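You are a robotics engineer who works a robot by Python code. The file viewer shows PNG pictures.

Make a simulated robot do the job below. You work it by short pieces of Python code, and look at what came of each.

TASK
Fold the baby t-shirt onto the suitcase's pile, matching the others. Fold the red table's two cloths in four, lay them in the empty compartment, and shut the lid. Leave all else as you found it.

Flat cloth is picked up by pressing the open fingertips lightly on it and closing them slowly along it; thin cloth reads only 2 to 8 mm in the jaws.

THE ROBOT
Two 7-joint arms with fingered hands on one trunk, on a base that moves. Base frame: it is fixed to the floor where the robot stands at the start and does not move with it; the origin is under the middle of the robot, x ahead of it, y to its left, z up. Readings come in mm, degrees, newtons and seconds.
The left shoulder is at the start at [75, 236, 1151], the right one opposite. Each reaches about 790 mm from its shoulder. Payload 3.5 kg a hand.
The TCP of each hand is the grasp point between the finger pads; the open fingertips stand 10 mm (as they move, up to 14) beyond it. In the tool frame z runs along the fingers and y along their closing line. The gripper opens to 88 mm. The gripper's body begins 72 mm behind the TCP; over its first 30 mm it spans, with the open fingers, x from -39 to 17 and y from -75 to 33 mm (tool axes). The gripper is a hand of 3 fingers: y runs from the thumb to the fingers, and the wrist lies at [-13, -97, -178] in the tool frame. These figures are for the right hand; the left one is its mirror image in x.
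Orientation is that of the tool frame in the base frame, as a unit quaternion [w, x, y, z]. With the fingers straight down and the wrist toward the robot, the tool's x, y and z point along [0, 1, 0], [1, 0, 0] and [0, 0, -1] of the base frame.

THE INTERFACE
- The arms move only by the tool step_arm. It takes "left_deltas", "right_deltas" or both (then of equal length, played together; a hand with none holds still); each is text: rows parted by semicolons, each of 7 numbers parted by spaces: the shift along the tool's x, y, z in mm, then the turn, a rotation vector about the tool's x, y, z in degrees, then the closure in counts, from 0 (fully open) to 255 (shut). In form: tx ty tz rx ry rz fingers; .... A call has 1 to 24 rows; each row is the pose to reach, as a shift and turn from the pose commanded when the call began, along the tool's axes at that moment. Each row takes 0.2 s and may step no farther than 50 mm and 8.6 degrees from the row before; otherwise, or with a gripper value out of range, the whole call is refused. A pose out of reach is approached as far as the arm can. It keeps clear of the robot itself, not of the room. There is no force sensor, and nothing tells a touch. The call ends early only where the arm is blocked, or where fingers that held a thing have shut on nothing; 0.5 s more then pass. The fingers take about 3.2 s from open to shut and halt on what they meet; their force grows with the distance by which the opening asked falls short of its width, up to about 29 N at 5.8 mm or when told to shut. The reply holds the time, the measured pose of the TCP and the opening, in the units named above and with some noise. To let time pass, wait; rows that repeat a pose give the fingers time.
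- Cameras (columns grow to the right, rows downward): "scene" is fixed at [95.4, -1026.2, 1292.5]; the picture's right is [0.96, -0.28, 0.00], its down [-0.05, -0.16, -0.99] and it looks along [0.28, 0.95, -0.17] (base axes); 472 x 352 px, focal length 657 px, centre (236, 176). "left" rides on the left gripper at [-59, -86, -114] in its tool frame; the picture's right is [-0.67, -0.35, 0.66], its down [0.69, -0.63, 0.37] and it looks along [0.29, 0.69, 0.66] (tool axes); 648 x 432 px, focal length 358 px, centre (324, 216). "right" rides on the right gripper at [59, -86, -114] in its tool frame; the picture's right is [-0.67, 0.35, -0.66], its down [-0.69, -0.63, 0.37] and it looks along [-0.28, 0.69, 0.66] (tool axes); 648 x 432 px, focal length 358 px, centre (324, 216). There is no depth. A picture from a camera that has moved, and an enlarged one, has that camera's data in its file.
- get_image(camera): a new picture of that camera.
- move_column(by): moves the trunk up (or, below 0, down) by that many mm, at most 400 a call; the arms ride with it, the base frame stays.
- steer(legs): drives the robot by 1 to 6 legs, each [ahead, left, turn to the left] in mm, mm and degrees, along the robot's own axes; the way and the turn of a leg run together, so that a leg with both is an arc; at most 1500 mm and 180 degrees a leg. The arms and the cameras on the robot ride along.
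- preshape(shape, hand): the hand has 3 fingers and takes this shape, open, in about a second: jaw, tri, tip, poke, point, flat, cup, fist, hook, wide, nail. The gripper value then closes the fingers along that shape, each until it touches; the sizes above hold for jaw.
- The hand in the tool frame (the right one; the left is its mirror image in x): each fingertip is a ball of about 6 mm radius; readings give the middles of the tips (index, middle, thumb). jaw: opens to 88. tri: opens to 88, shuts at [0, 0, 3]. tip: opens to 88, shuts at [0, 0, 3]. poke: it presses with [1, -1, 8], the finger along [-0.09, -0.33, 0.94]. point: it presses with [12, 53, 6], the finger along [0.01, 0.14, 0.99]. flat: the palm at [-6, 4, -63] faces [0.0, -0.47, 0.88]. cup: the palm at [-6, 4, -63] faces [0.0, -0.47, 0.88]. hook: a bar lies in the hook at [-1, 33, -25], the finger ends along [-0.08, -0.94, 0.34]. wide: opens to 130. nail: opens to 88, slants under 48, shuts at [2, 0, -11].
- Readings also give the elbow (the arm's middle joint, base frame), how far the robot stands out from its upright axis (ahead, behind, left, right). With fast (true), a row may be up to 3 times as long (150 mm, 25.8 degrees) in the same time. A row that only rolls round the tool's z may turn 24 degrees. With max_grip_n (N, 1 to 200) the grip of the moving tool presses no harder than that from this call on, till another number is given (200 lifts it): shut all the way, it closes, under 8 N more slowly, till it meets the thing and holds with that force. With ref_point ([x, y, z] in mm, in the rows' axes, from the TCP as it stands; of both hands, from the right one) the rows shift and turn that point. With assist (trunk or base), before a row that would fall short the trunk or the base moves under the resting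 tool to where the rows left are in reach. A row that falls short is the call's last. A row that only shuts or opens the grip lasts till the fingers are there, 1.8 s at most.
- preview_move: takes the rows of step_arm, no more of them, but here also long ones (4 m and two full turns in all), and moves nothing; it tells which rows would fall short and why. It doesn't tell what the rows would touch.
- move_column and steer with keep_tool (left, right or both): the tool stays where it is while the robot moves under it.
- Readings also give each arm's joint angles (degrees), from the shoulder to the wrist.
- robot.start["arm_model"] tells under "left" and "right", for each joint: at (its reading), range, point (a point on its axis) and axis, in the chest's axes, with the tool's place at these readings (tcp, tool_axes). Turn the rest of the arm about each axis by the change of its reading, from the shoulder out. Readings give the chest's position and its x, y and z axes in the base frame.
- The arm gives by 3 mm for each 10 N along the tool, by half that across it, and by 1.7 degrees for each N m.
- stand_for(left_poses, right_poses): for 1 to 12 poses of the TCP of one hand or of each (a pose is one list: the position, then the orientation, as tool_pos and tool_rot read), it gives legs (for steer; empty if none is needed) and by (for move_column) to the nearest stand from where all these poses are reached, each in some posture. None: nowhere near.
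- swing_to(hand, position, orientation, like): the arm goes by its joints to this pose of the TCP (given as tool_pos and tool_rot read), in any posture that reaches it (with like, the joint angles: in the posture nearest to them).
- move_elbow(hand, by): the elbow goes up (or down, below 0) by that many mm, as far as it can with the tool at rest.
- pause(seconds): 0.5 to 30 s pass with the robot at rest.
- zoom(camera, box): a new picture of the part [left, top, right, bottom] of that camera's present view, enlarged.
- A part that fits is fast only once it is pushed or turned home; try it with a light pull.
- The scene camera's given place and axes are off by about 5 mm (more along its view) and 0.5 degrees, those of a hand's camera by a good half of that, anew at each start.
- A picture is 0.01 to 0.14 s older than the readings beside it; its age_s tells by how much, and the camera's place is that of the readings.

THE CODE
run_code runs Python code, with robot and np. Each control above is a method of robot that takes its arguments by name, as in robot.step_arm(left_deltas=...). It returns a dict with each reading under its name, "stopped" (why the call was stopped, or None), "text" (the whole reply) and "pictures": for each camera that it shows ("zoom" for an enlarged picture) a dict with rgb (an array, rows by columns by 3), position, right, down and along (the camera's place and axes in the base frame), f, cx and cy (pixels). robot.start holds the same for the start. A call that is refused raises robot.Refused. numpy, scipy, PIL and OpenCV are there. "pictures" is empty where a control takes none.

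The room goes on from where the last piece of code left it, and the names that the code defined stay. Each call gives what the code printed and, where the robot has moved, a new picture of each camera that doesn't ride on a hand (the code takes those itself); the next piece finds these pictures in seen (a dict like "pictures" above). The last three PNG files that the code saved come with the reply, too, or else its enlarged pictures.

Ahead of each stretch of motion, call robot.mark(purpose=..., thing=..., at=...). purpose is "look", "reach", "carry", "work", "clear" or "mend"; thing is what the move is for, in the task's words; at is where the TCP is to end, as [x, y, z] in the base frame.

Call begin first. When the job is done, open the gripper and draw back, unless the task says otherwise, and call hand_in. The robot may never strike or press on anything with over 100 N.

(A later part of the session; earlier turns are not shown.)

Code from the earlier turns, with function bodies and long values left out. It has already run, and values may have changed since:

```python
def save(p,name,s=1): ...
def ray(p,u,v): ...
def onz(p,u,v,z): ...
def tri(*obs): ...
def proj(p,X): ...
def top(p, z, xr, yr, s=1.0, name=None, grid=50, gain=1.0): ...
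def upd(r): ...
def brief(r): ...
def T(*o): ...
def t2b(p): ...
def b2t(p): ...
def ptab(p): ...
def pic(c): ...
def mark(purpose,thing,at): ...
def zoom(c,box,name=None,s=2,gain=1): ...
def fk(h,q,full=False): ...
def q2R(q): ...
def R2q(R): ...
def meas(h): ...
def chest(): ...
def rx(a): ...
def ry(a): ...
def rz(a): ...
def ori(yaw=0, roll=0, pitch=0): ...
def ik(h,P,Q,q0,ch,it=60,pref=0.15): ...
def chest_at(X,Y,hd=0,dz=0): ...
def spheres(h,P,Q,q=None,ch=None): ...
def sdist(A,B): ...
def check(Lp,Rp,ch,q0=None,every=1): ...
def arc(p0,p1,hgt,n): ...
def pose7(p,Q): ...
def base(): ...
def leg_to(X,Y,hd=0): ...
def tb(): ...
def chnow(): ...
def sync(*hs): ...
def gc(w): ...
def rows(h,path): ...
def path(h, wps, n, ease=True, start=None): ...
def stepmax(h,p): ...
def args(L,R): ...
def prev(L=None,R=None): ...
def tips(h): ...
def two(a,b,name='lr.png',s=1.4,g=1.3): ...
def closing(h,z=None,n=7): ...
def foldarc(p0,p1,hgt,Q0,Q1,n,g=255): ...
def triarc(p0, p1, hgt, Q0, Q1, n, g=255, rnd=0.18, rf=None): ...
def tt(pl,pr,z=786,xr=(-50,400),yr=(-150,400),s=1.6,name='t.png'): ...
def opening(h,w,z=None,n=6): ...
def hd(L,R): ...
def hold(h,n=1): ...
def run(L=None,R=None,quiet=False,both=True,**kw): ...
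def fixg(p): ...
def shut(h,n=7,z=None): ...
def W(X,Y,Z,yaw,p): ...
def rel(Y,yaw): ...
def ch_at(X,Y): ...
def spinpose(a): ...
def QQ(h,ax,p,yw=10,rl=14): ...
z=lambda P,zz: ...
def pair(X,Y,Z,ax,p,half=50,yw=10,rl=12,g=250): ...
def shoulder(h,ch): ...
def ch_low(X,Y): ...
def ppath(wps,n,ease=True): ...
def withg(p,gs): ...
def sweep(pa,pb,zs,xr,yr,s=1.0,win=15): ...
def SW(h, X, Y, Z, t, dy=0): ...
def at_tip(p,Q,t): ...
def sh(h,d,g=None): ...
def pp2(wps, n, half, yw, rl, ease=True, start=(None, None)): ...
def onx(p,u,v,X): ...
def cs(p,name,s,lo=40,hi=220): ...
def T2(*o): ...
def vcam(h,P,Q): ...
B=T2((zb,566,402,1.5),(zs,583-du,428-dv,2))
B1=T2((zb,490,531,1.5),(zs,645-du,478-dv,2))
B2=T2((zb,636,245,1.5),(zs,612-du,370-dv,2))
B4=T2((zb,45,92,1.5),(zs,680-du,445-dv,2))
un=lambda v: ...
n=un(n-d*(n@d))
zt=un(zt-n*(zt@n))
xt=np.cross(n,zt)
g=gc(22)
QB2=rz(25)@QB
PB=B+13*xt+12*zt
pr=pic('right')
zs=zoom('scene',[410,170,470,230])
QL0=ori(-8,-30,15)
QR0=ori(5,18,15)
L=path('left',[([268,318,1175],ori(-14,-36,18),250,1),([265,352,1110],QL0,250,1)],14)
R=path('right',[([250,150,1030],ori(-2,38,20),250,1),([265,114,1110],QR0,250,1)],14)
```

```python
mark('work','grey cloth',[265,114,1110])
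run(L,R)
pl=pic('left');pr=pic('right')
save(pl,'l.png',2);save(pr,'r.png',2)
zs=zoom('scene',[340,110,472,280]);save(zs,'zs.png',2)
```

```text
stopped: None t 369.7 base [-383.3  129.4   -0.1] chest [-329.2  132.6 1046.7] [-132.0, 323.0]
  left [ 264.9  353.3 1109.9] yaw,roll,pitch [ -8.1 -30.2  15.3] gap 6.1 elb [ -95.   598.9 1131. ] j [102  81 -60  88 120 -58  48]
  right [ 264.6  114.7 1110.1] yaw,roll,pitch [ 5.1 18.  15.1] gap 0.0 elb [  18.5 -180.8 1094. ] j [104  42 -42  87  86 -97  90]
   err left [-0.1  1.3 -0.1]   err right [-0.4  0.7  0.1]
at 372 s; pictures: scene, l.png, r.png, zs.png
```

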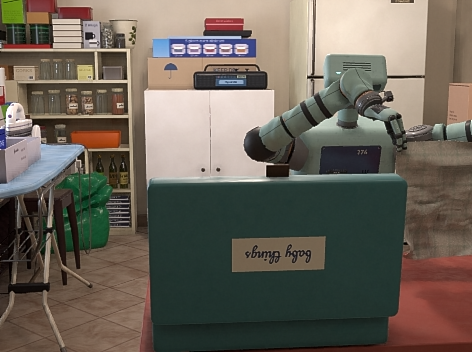

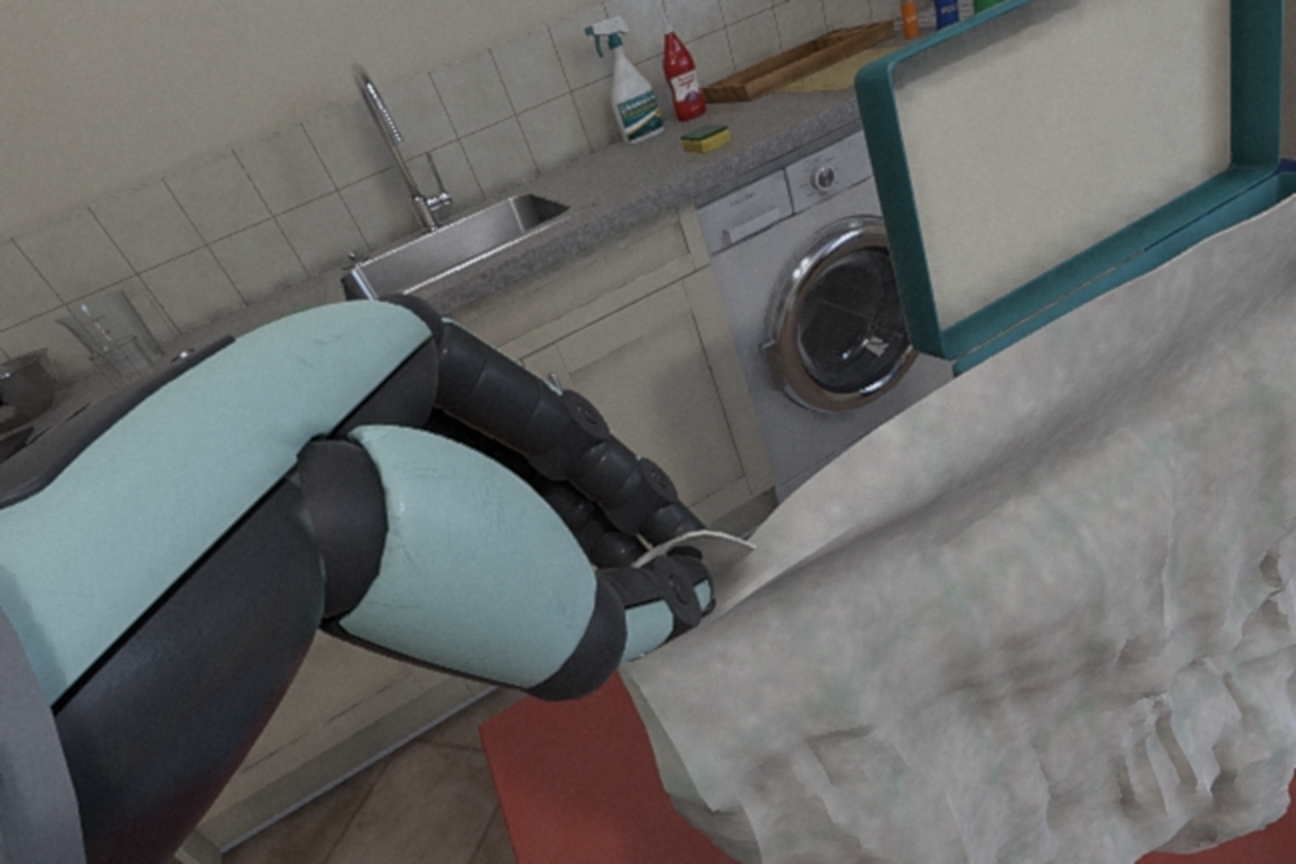

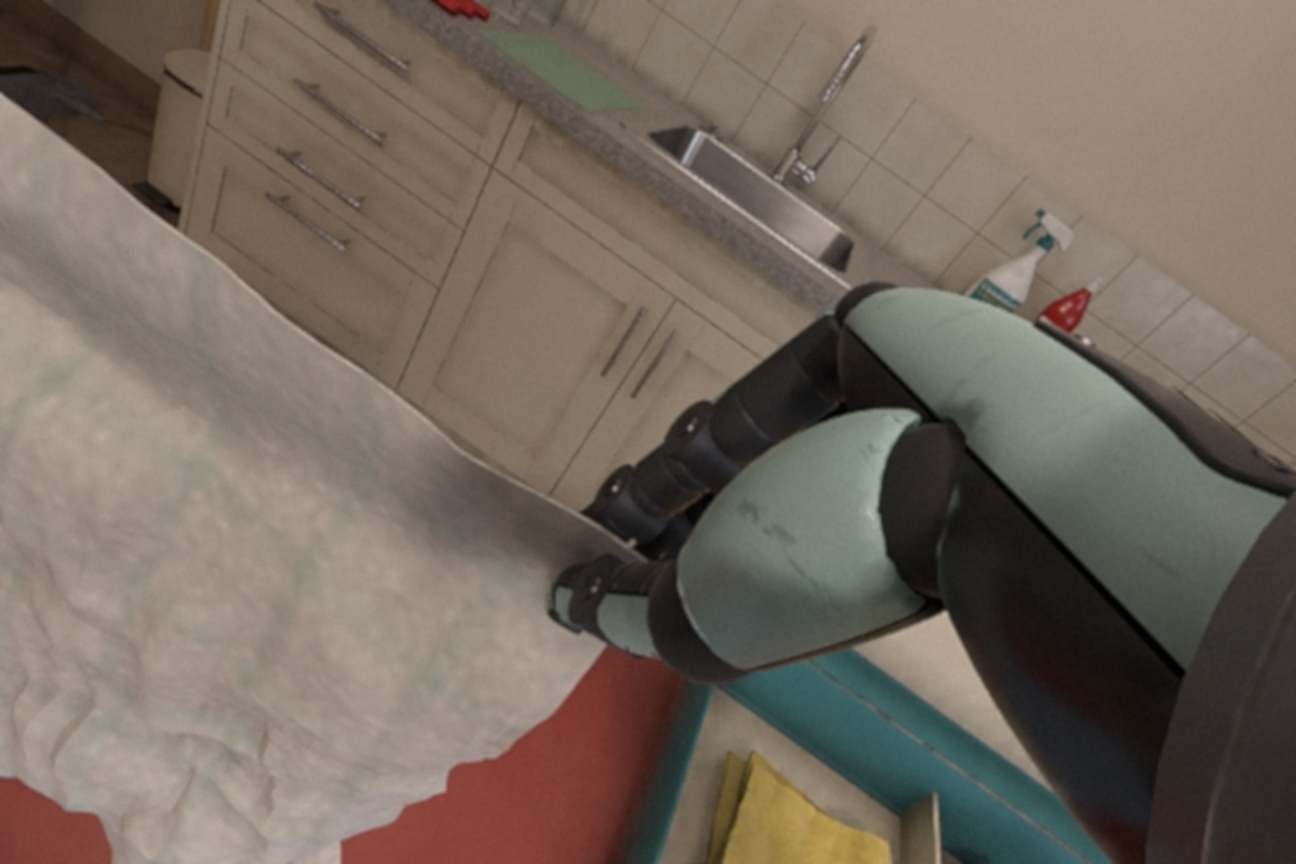

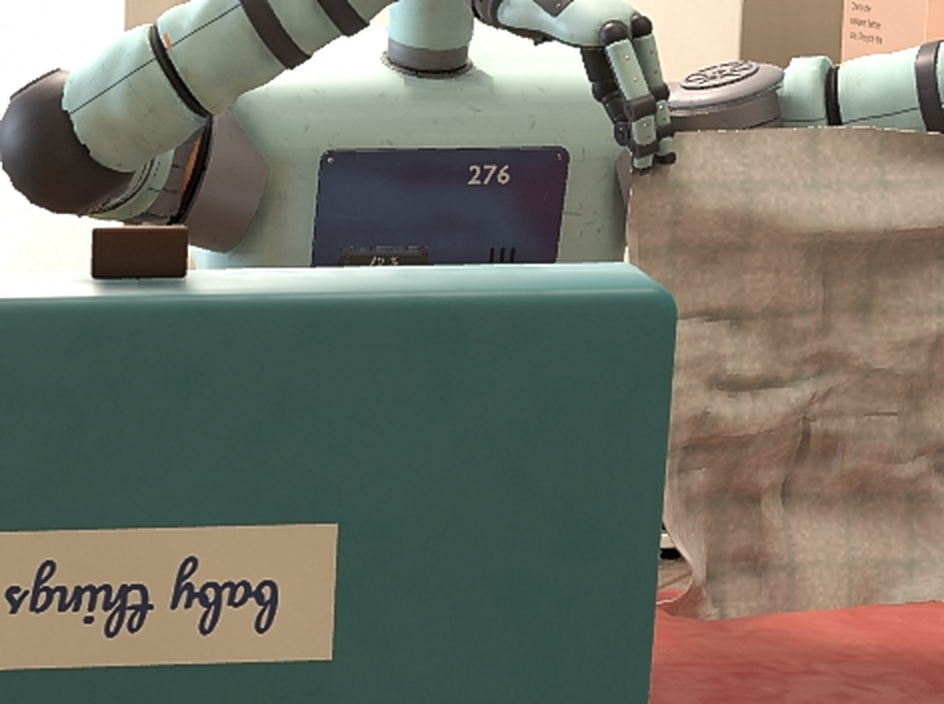

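```python
def pg(X,Z,p,Yl=352,Yr=114,g=250,rl=(-26,14),yw=(-6,4)):
    return (np.array([X,Yl,Z],float),ry(-p)@ori(yw[0],rl[0]),g),(np.array([X,Yr,Z],float),ry(-p)@ori(yw[1],rl[1]),g)
def gp(wps,n,ease=True,start=(None,None),**kw):
    P=[(pg(*w[:3],**kw),w[3]) for w in wps]
    return path('left',[(*p[0],w) for p,w in P],n,ease,start[0]),path('right',[(*p[1],w) for p,w in P],n,ease,start[1])
PP=[pg(15,1075,0),pg(30,1035,-8),pg(170,915,-15),pg(280,810,-15),pg(310,798,-12),pg(185,920,5),pg(100,870,12),pg(65,797,15)]
check([p[0] for p in PP],[p[1] for p in PP],ch_low(-410,233))
```

```text
0 l e0 q[114  91 -57 134 121 -78 104] mg10 el[-165  714 1161] | r e0 q[121  81 -59 132 125 -97 114] mg12 el[-128 -223 1179] | d173
1 l e0 q[108  88 -60 131 121 -77 101] mg13 el[-147  710 1146] | r e0 q[117  79 -65 129 124 -93 110] mg15 el[-116 -220 1167] | d173
2 l e0 q[ 92  68 -64 100 111 -71  80] mg44 el[ -66  664 1068] | r e0 q[ 99  62 -68  99 109 -83  87] mg45 el[ -47 -177 1083] | d173
3 l e0 q[ 84  45 -58  62 106 -69  55] mg58 el[-20 582 987] | r e0 q[ 89  42 -63  62  99 -76  62] mg60 el[  -9 -100 1003] | d173
4 l e0 q[ 83  38 -51  51 101 -69  47] mg49 el[-12 551 971] | r e0 q[ 88  35 -58  51  94 -73  54] mg49 el[ -4 -73 989] | d173
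5 l e0 q[ 77  67 -48 111  83 -67  85] mg33 el[ -82  680 1018] | r e0 q[ 87  64 -57 112  82 -80  94] mg32 el[ -60 -197 1044] | d173
6 l e0 q[ 59  72 -44 134  59 -66 101] mg10 el[-132  714  981] | r e0 q[ 73  68 -56 135  62 -87 113] mg9 el[ -92 -227 1004] | d173
7 l e0 q[ 40  65 -42 137  37 -65 100] mg7 el[-175  713  909] | r e0 q[ 54  61 -55 139  41 -89 113] mg5 el[-127 -229  921] | d173
at 372 s; pictures: none, as the robot has not moved
```

```python
mark('work','grey cloth',[300,114,800])
r=upd(robot.steer(legs=[leg_to(-410,233)],keep_tool='both'));sync();print(r['stopped'],base(),meas('left')[0],meas('right')[0])
L,R=gp([(120,1095,5,1.3),(30,1068,-3,1)],11)
print(stepmax('left',L));prev(L,R)
run(L,R)
pl=pic('left');pr=pic('right')
zs=zoom('scene',[372,110,472,280]);save(zs,'zs.png',1.5)
save(pl,'l.png',1.5);save(pr,'r.png',1.5)
```

```text
None (np.float64(-409.94915333512955), np.float64(236.14076666219765), np.float64(0.30000000000001137)) [ 264.2  351.9 1109.9] [ 264.6  114.  1110.3]
(np.float64(28.74472597825047), np.float64(2.460077485241107))
every row is in reach
left fingertips at the last pose, as now bent (base frame): [[1142.0, 490.0, 1067.0], [1154.0, 486.0, 1062.0], [1150.0, 499.0, 1067.0]]
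right fingertips at the last pose, as now bent (base frame): [[921.0, 535.0, 1064.0], [908.0, 537.0, 1062.0], [919.0, 549.0, 1065.0]]
stopped: None t 377.9 base [-409.9  236.     0.3] chest [-357.9  234.6 1047.6] [-132.0, 322.0]
  left [  30.2  352.1 1067.8] yaw,roll,pitch [ -6.2 -26.3  -3.1] gap 6.1 elb [-164.4  710.7 1177. ] j [120  88 -68 130 120 -74 100]
  right [  30.2  114.3 1067.1] yaw,roll,pitch [ 4.1 14.3 -2.7] gap 0.0 elb [ -99.6 -212.7 1137. ] j [ 104   75  -43  128  126 -109  117]
   err left [ 0.2  0.1 -0.2]   err right [ 0.2  0.3 -0.9]
at 379 s; pictures: scene, zs.png, l.png, r.png
```

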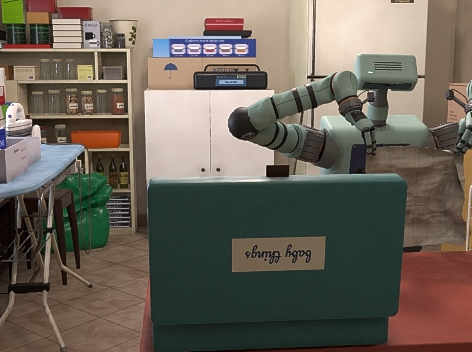

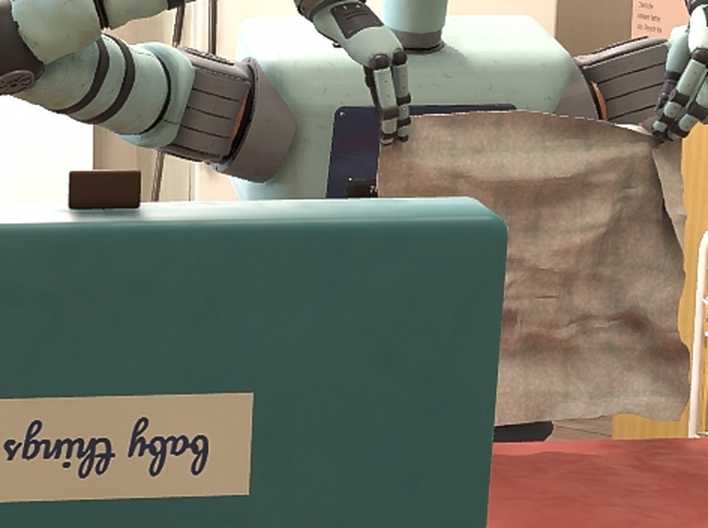

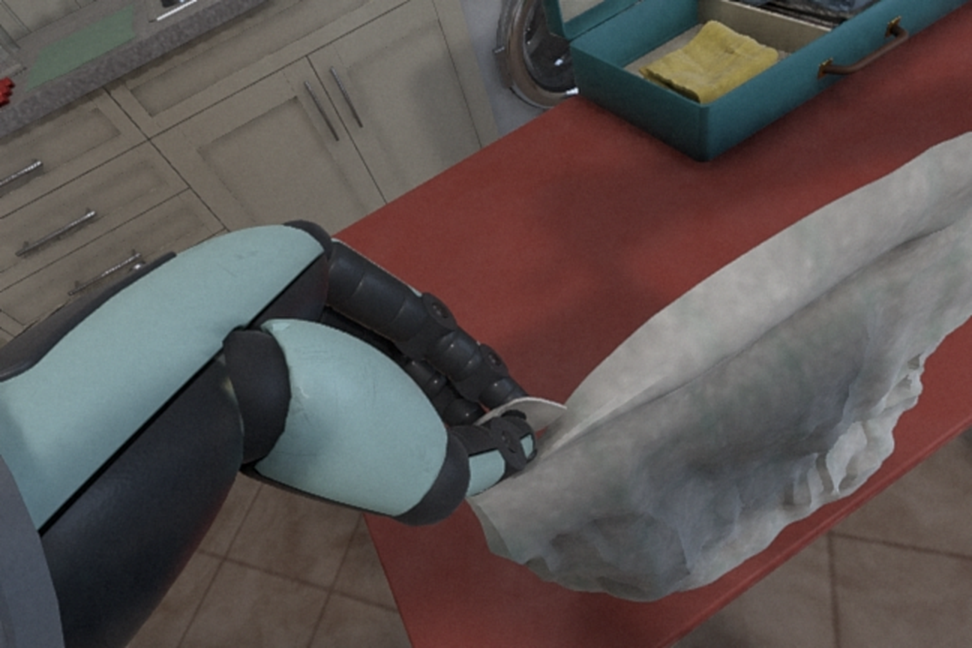

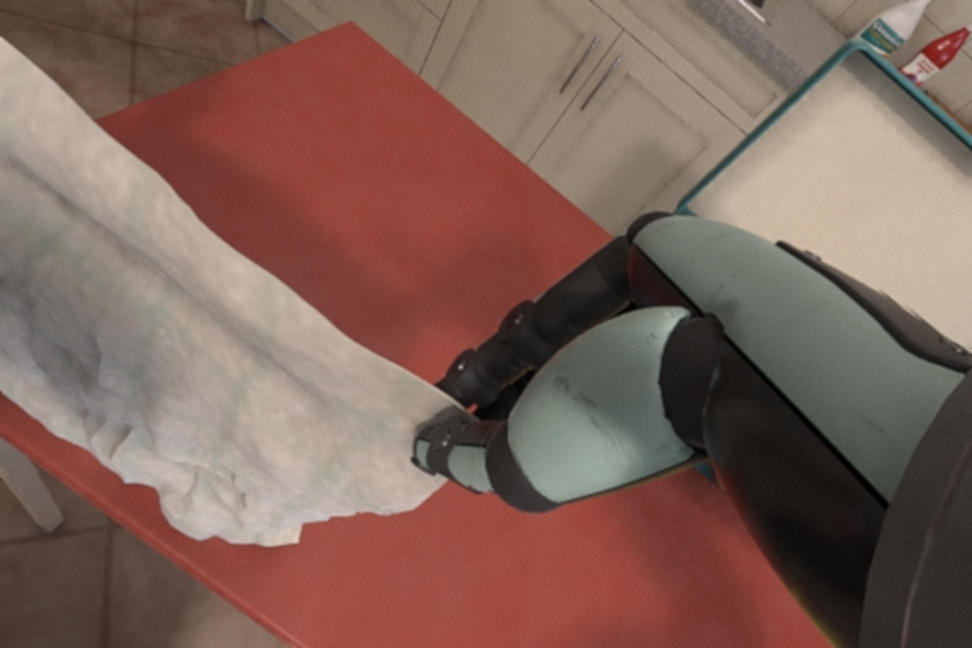

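```python
L,R=gp([(48,1036,-8,0.5),(175,920,-15,2),(275,825,-16,1.6),(312,803,-15,0.6)],20)
print(stepmax('left',L));prev(L,R)
run(L,R)
pl=pic('left');pr=pic('right')
zs=zoom('scene',[382,190,472,310]);save(zs,'zs.png',1.5)
save(pl,'l.png',2);save(pr,'r.png',2)
```

```text
(np.float64(27.388412926463104), np.float64(1.8336461479802006))
every row is in reach
left fingertips at the last pose, as now bent (base frame): [[1089.0, 213.0, 801.0], [1101.0, 211.0, 795.0], [1097.0, 222.0, 803.0]]
right fingertips at the last pose, as now bent (base frame): [[868.0, 258.0, 799.0], [854.0, 261.0, 797.0], [865.0, 271.0, 803.0]]
stopped: None t 384.5 base [-409.9  236.     0.3] chest [-355.6  234.6 1046.6] [-132.0, 322.0]
  left [312.2 352.9 802.4] yaw,roll,pitch [ -6.1 -27.7 -15.1] gap 6.1 elb [  -8.5  541.2 1012. ] j [ 92  38 -70  43 120 -64  42]
  right [312.8 114.7 802.3] yaw,roll,pitch [  3.9  15.1 -14.9] gap 0.0 elb [ -6.6 -50.2 984. ] j [ 86  31 -46  45  90 -81  52]
   err left [ 0.2  0.9 -0.6]   err right [ 0.8  0.7 -0.7]
at 385 s; pictures: scene, zs.png, l.png, r.png
```

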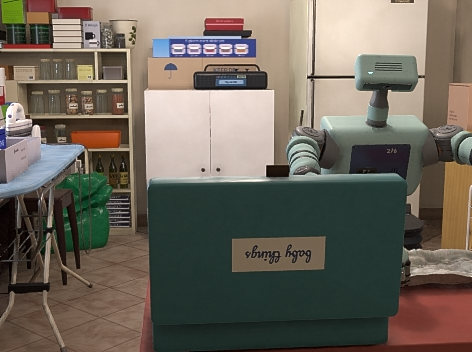

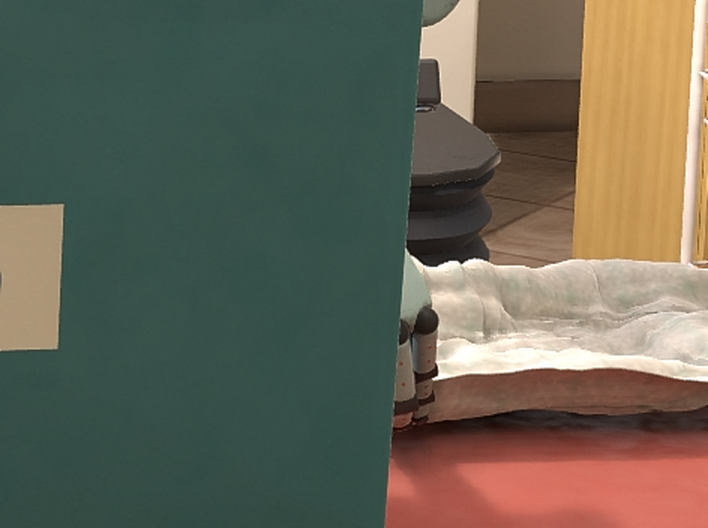

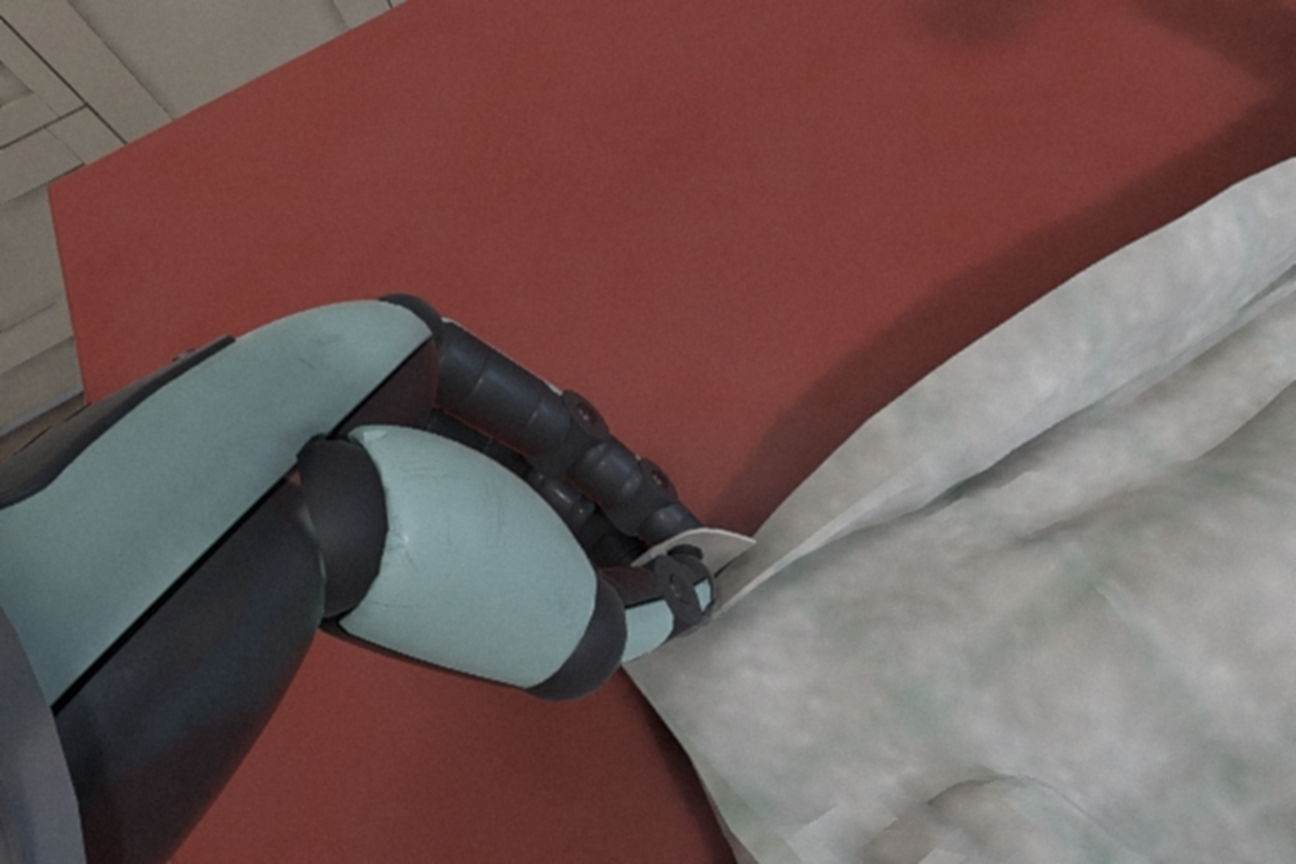

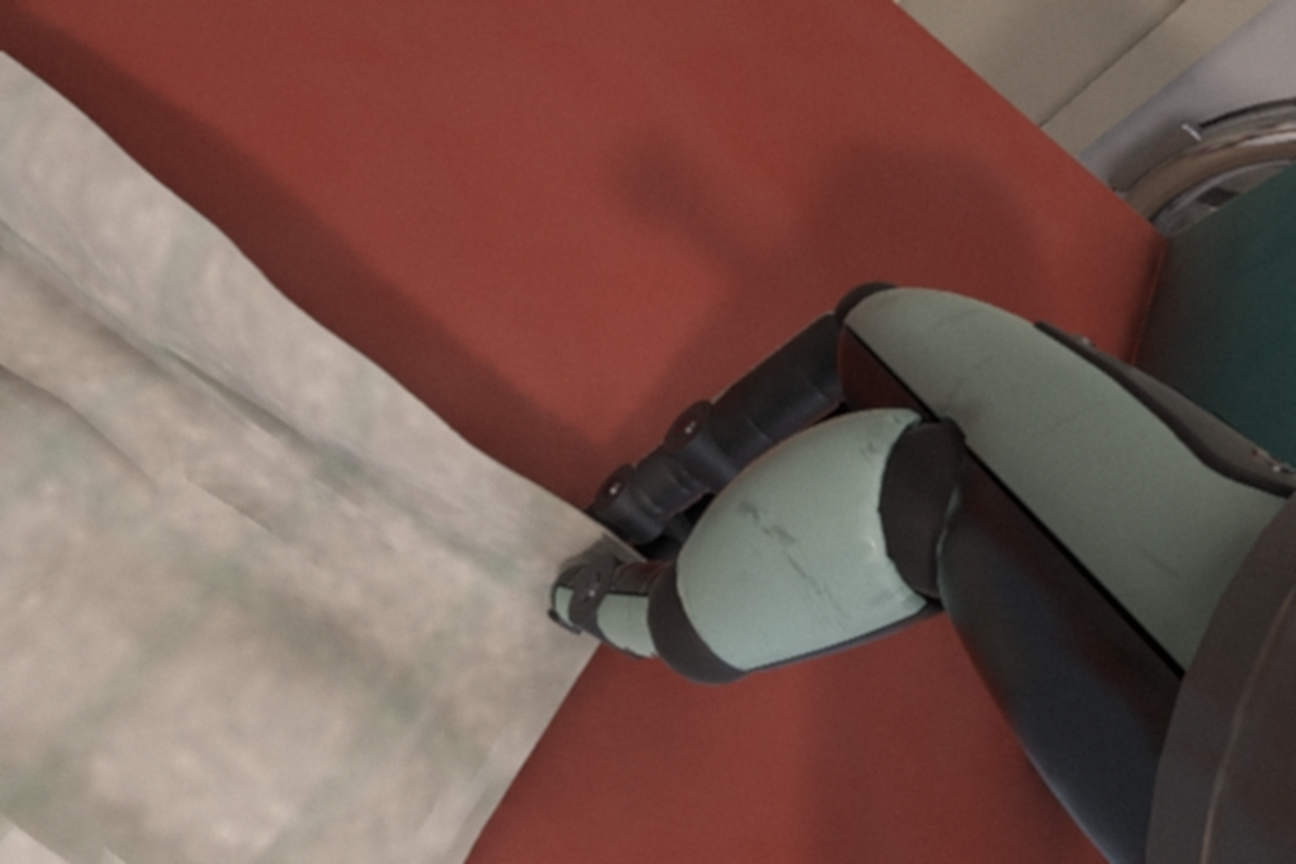

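```python
L,R=gp([(255,862,-20,1),(190,918,-24,1)],10)
print(stepmax('left',L));prev(L,R)
mark('work','grey cloth',[65,114,800])
run(L,R)
pl=pic('left');pr=pic('right')
save(pl,'l.png',2);save(pr,'r.png',2)
tt(pl,pr,z=785,xr=(-30,300),yr=(50,430),s=1.7)
```

```text
(np.float64(21.88951858057296), np.float64(1.2997967345311041))
every row is in reach
left fingertips at the last pose, as now bent (base frame): [[1112.0, 334.0, 915.0], [1125.0, 332.0, 910.0], [1120.0, 342.0, 919.0]]
right fingertips at the last pose, as now bent (base frame): [[891.0, 379.0, 914.0], [878.0, 382.0, 911.0], [888.0, 391.0, 919.0]]
stopped: None t 387.6 base [-409.9  236.     0.3] chest [-356.5  234.6 1047.5] [-132.0, 322.0]
  left [190.1 352.5 918.5] yaw,roll,pitch [ -6.4 -28.4 -24. ] gap 6.1 elb [ -51.3  636.8 1097. ] j [101  62 -76  86 127 -74  73]
  right [190.  114.9 917.9] yaw,roll,pitch [  4.3  15.9 -23.6] gap 0.0 elb [ -30.4 -138.2 1031. ] j [  88   51  -48   85  115 -107   88]
   err left [0.1 0.5 0.5]   err right [ 0.   0.9 -0.1]
at 388 s; pictures: scene, l.png, r.png, t.png
```

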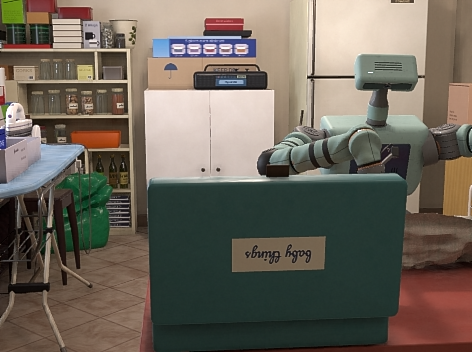

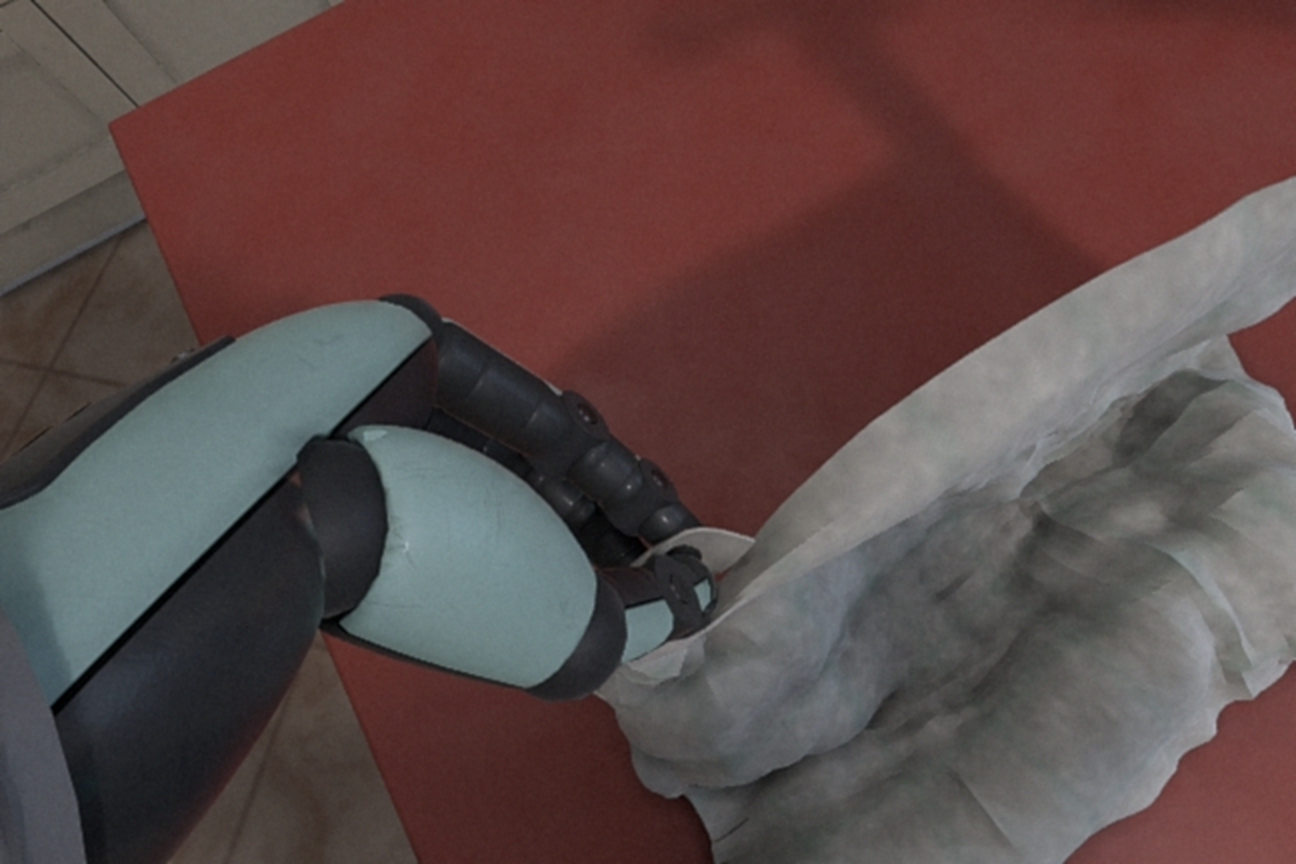

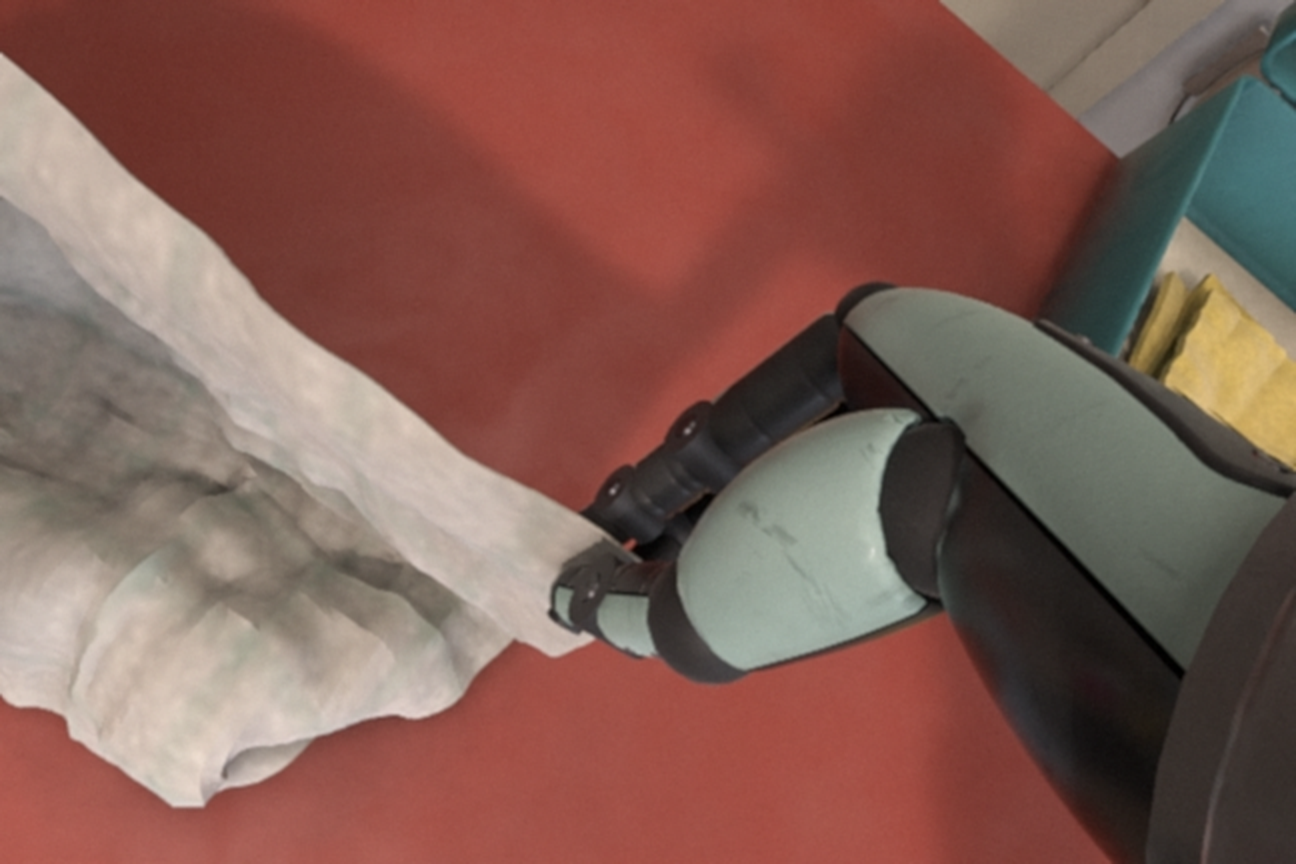

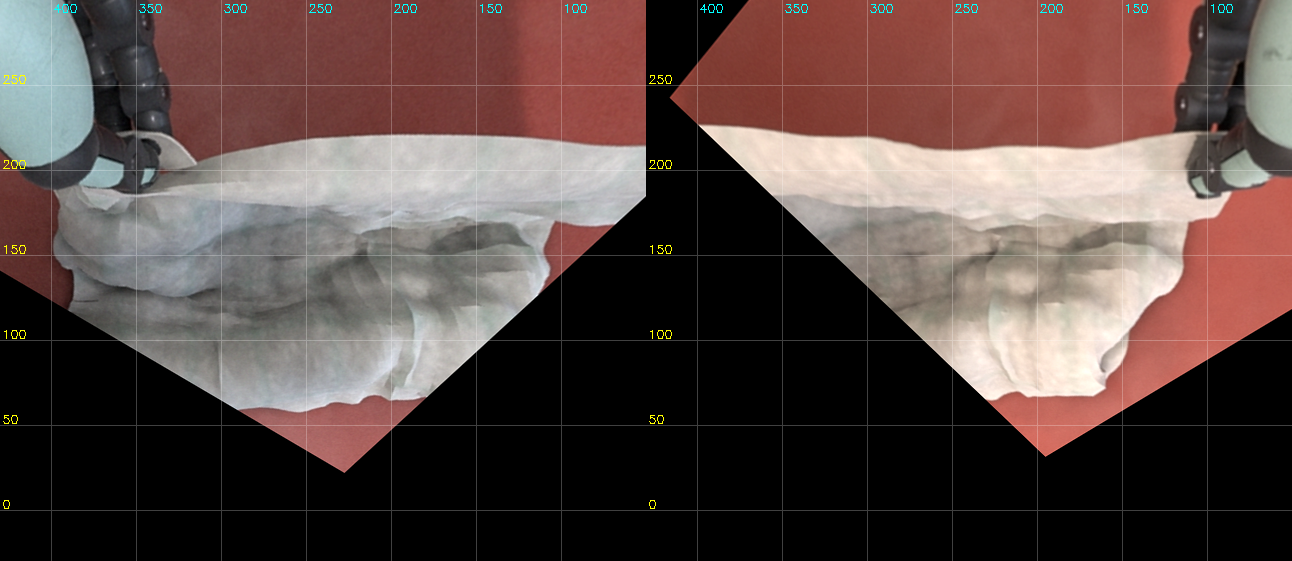

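```python
za=zoom('right',[20,280,230,420]);cs(za,'za.png',2,30,220)
zb=zoom('right',[75,350,165,410]);cs(zb,'zb.png',1.5,30,220)
zc=zoom('left',[438,220,648,432]);cs(zc,'zc.png',1.5,20,160)
```

```text
at 388 s; pictures: za.png, zb.png, zc.png
```

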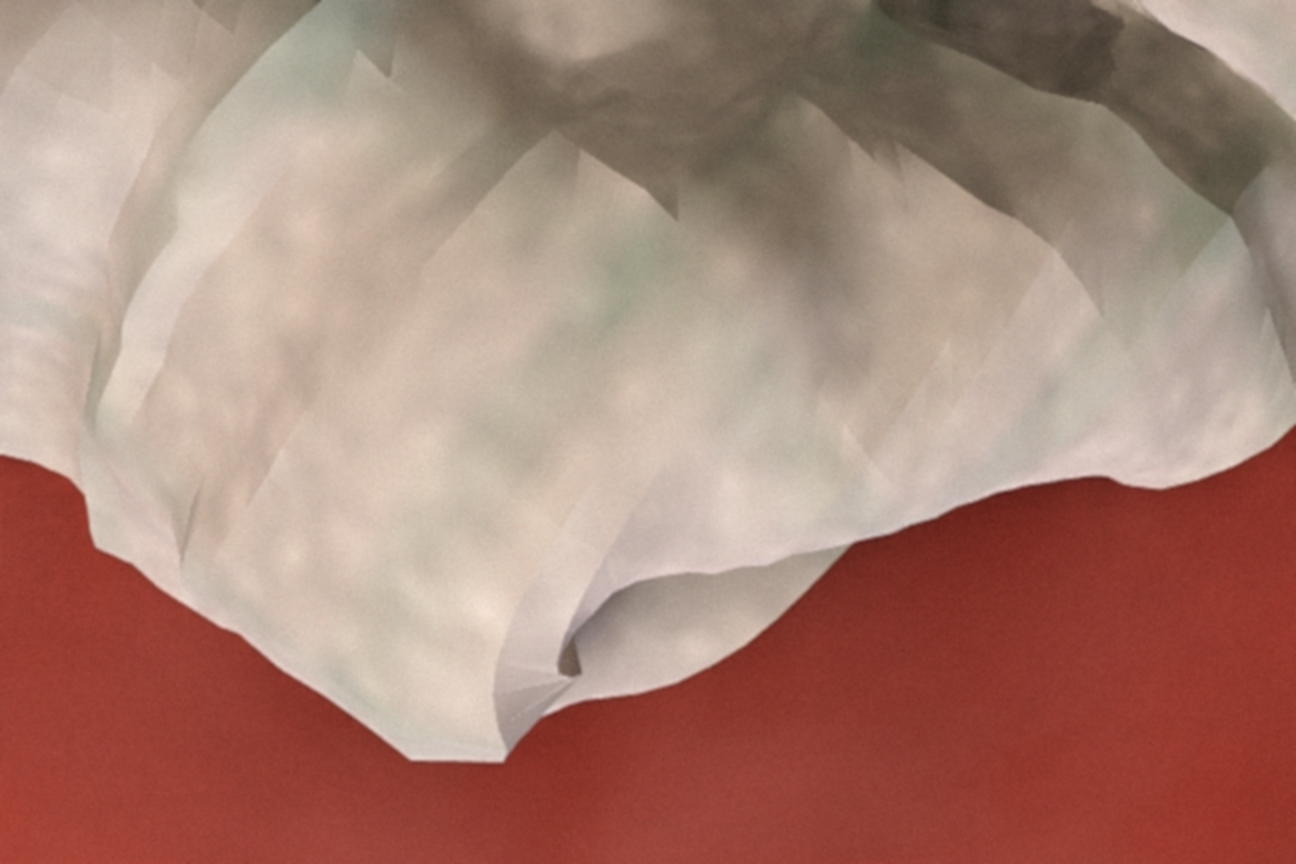

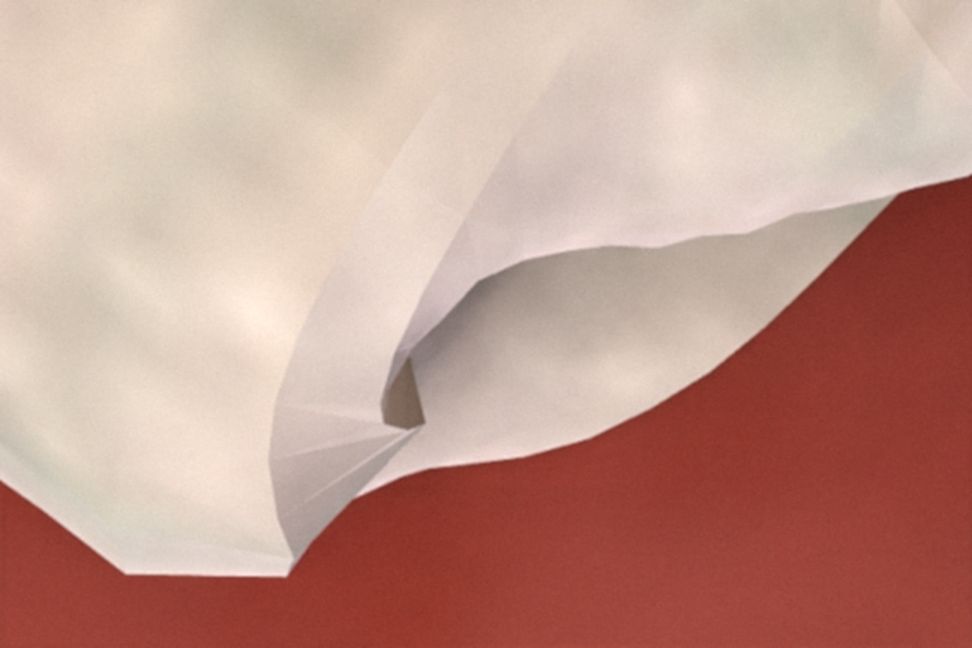

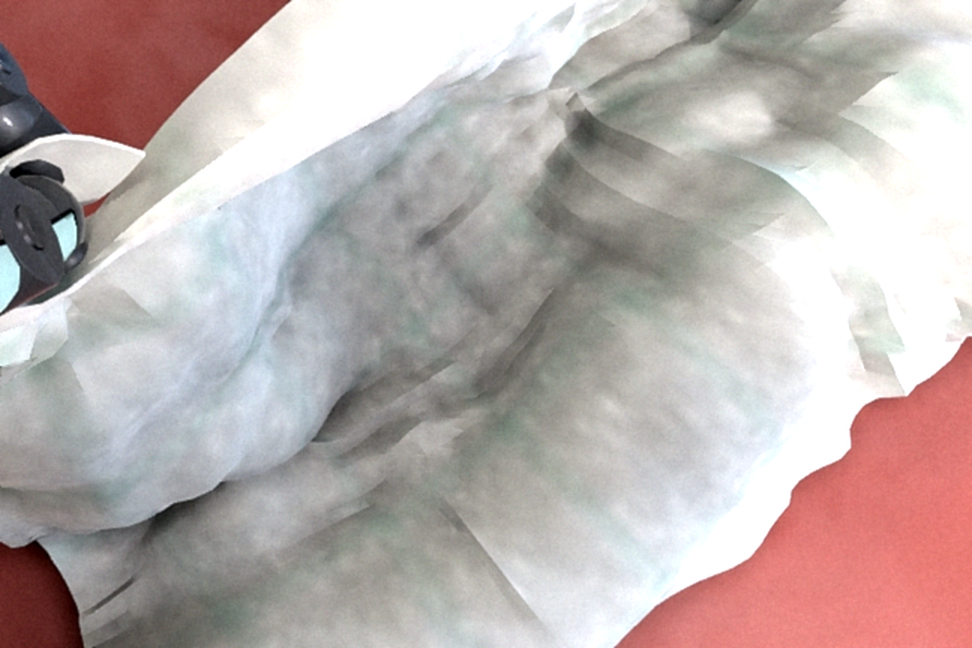

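```python
L,R=gp([(175,1000,-10,1),(215,1075,5,1),(322,1075,18,1.2)],16)
print(stepmax('left',L));prev(L,R)
mark('mend','grey cloth',[60,114,800])
run(L,R)
pl=pic('left');pr=pic('right')
save(pl,'l.png',1.5);save(pr,'r.png',1.5)
zs=zoom('scene',[372,130,472,290]);save(zs,'zs.png',2)
```

```text
(np.float64(27.153094690518685), np.float64(3.9251922506128913))
every row is in reach
left fingertips at the last pose, as now bent (base frame): [[1087.0, 203.0, 1076.0], [1099.0, 198.0, 1072.0], [1095.0, 212.0, 1073.0]]
right fingertips at the last pose, as now bent (base frame): [[866.0, 248.0, 1073.0], [852.0, 249.0, 1071.0], [863.0, 260.0, 1070.0]]
stopped: None t 391.4 base [-409.9  236.     0.3] chest [-356.3  234.6 1047. ] [-132.0, 322.0]
  left [ 322.   352.3 1075.2] yaw,roll,pitch [ -6.4 -24.2  17.7] gap 6.1 elb [ -41.1  610.2 1123. ] j [108  58 -66  73  98 -55  58]
  right [ 322.   114.6 1075.6] yaw,roll,pitch [ 4.1 12.9 18.1] gap 0.0 elb [ -14.3 -105.6 1065. ] j [ 96  46 -37  75  78 -84  66]
   err left [-0.   0.3  0.2]   err right [0.  0.6 0.6]
at 392 s; pictures: scene, l.png, r.png, zs.png
```

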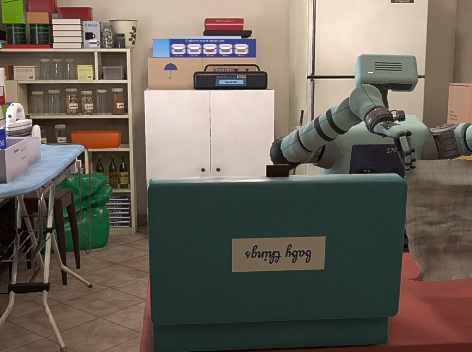

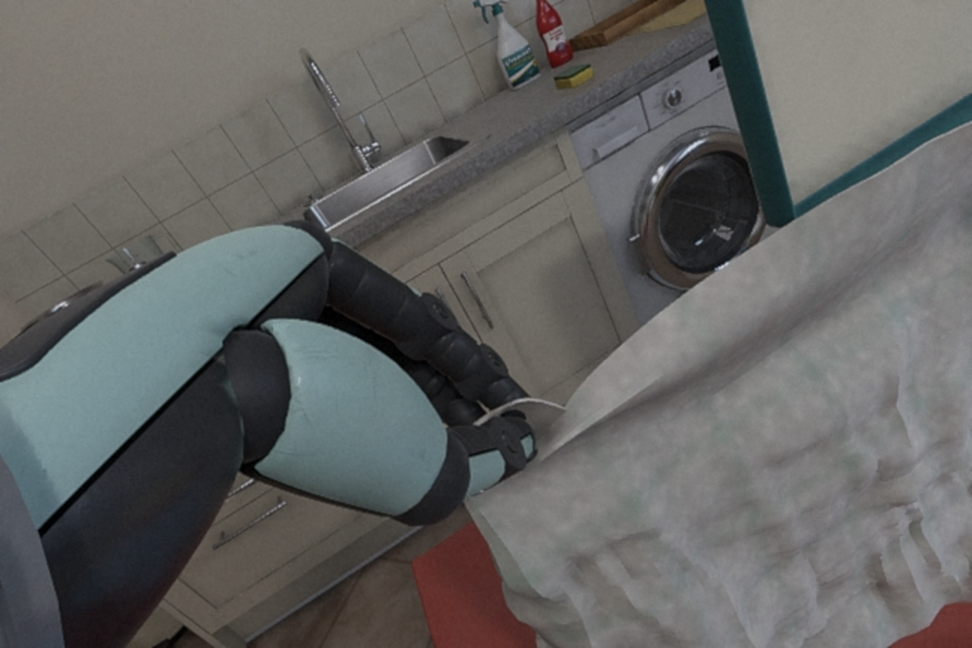

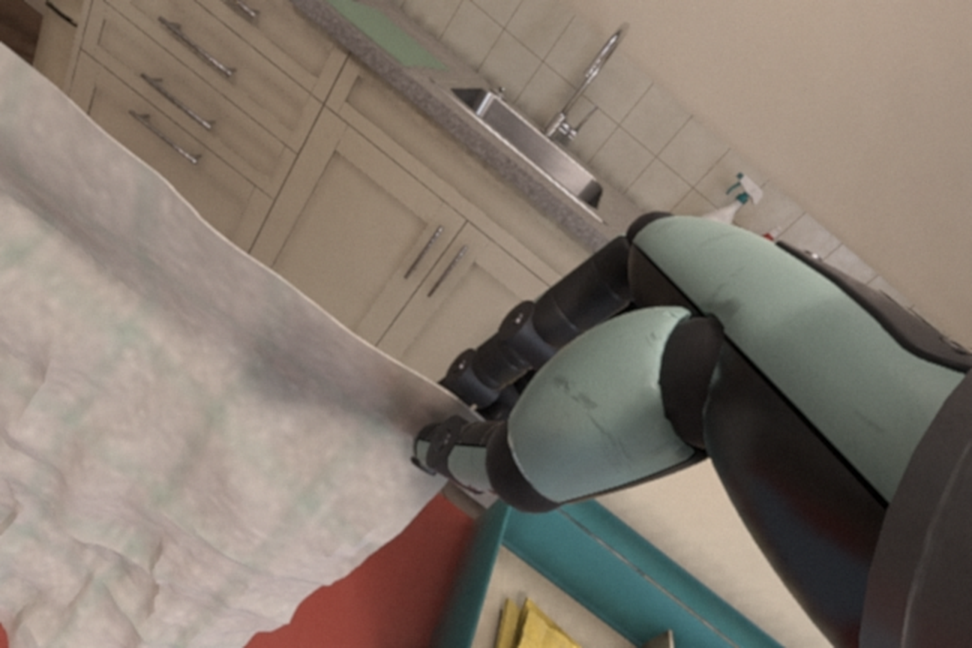

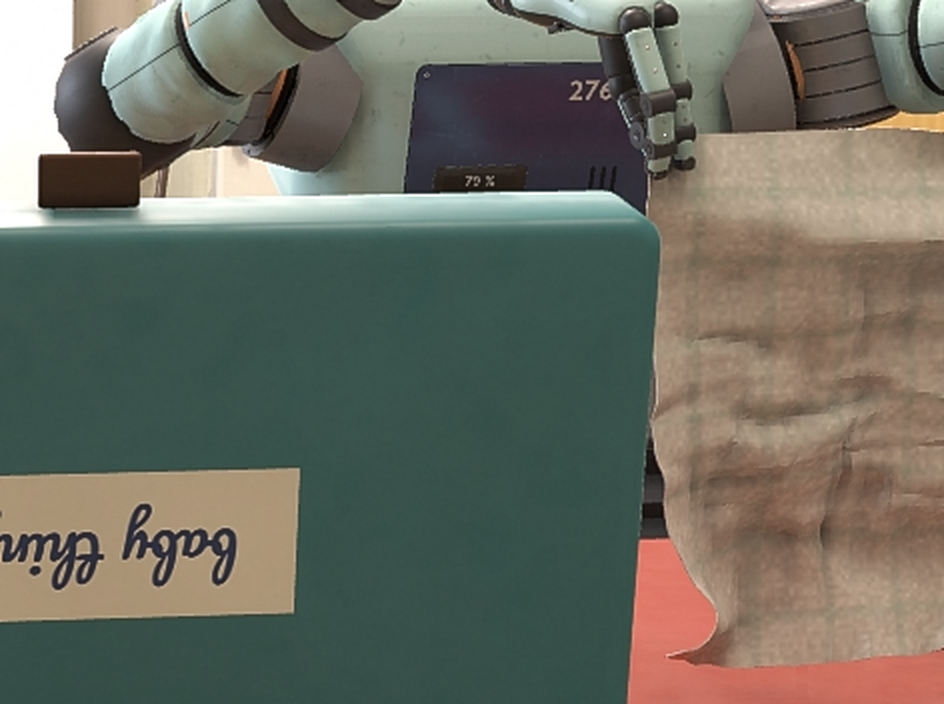

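```python
L,R=gp([(325,1046,20,0.4),(275,1008,20,0.9),(165,900,18,2),(88,826,14,1.4),(66,804,12,0.5)],21)
print(stepmax('left',L));prev(L,R)
mark('work','grey cloth',[66,114,804])
run(L,R)
pl=pic('left');pr=pic('right')
save(pl,'l.png',2);save(pr,'r.png',2)
tt(pl,pr,z=786,xr=(20,400),yr=(50,430),s=1.7)
```

```text
(np.float64(25.593348008034596), np.float64(0.8685454473846451))
every row is in reach
left fingertips at the last pose, as now bent (base frame): [[1135.0, 455.0, 805.0], [1147.0, 450.0, 800.0], [1143.0, 463.0, 802.0]]
right fingertips at the last pose, as now bent (base frame): [[914.0, 499.0, 801.0], [901.0, 500.0, 799.0], [912.0, 512.0, 799.0]]
stopped: None t 397.0 base [-409.9  236.     0.3] chest [-357.4  234.6 1046.2] [-132.0, 322.0]
  left [ 65.8 352.7 804.9] yaw,roll,pitch [ -6.2 -24.6  12.1] gap 6.1 elb [-135.7  720.3 1002. ] j [ 66  74 -69 137  34 -59 118]
  right [ 66.3 114.8 804.1] yaw,roll,pitch [ 3.9 13.  11.8] gap 0.0 elb [-142.4 -217.9  902. ] j [ 48  57 -44 138  49 -93 106]
   err left [-0.2  0.7  0.9]   err right [0.3 0.8 0.1]
at 397 s; pictures: scene, l.png, r.png, t.png
```

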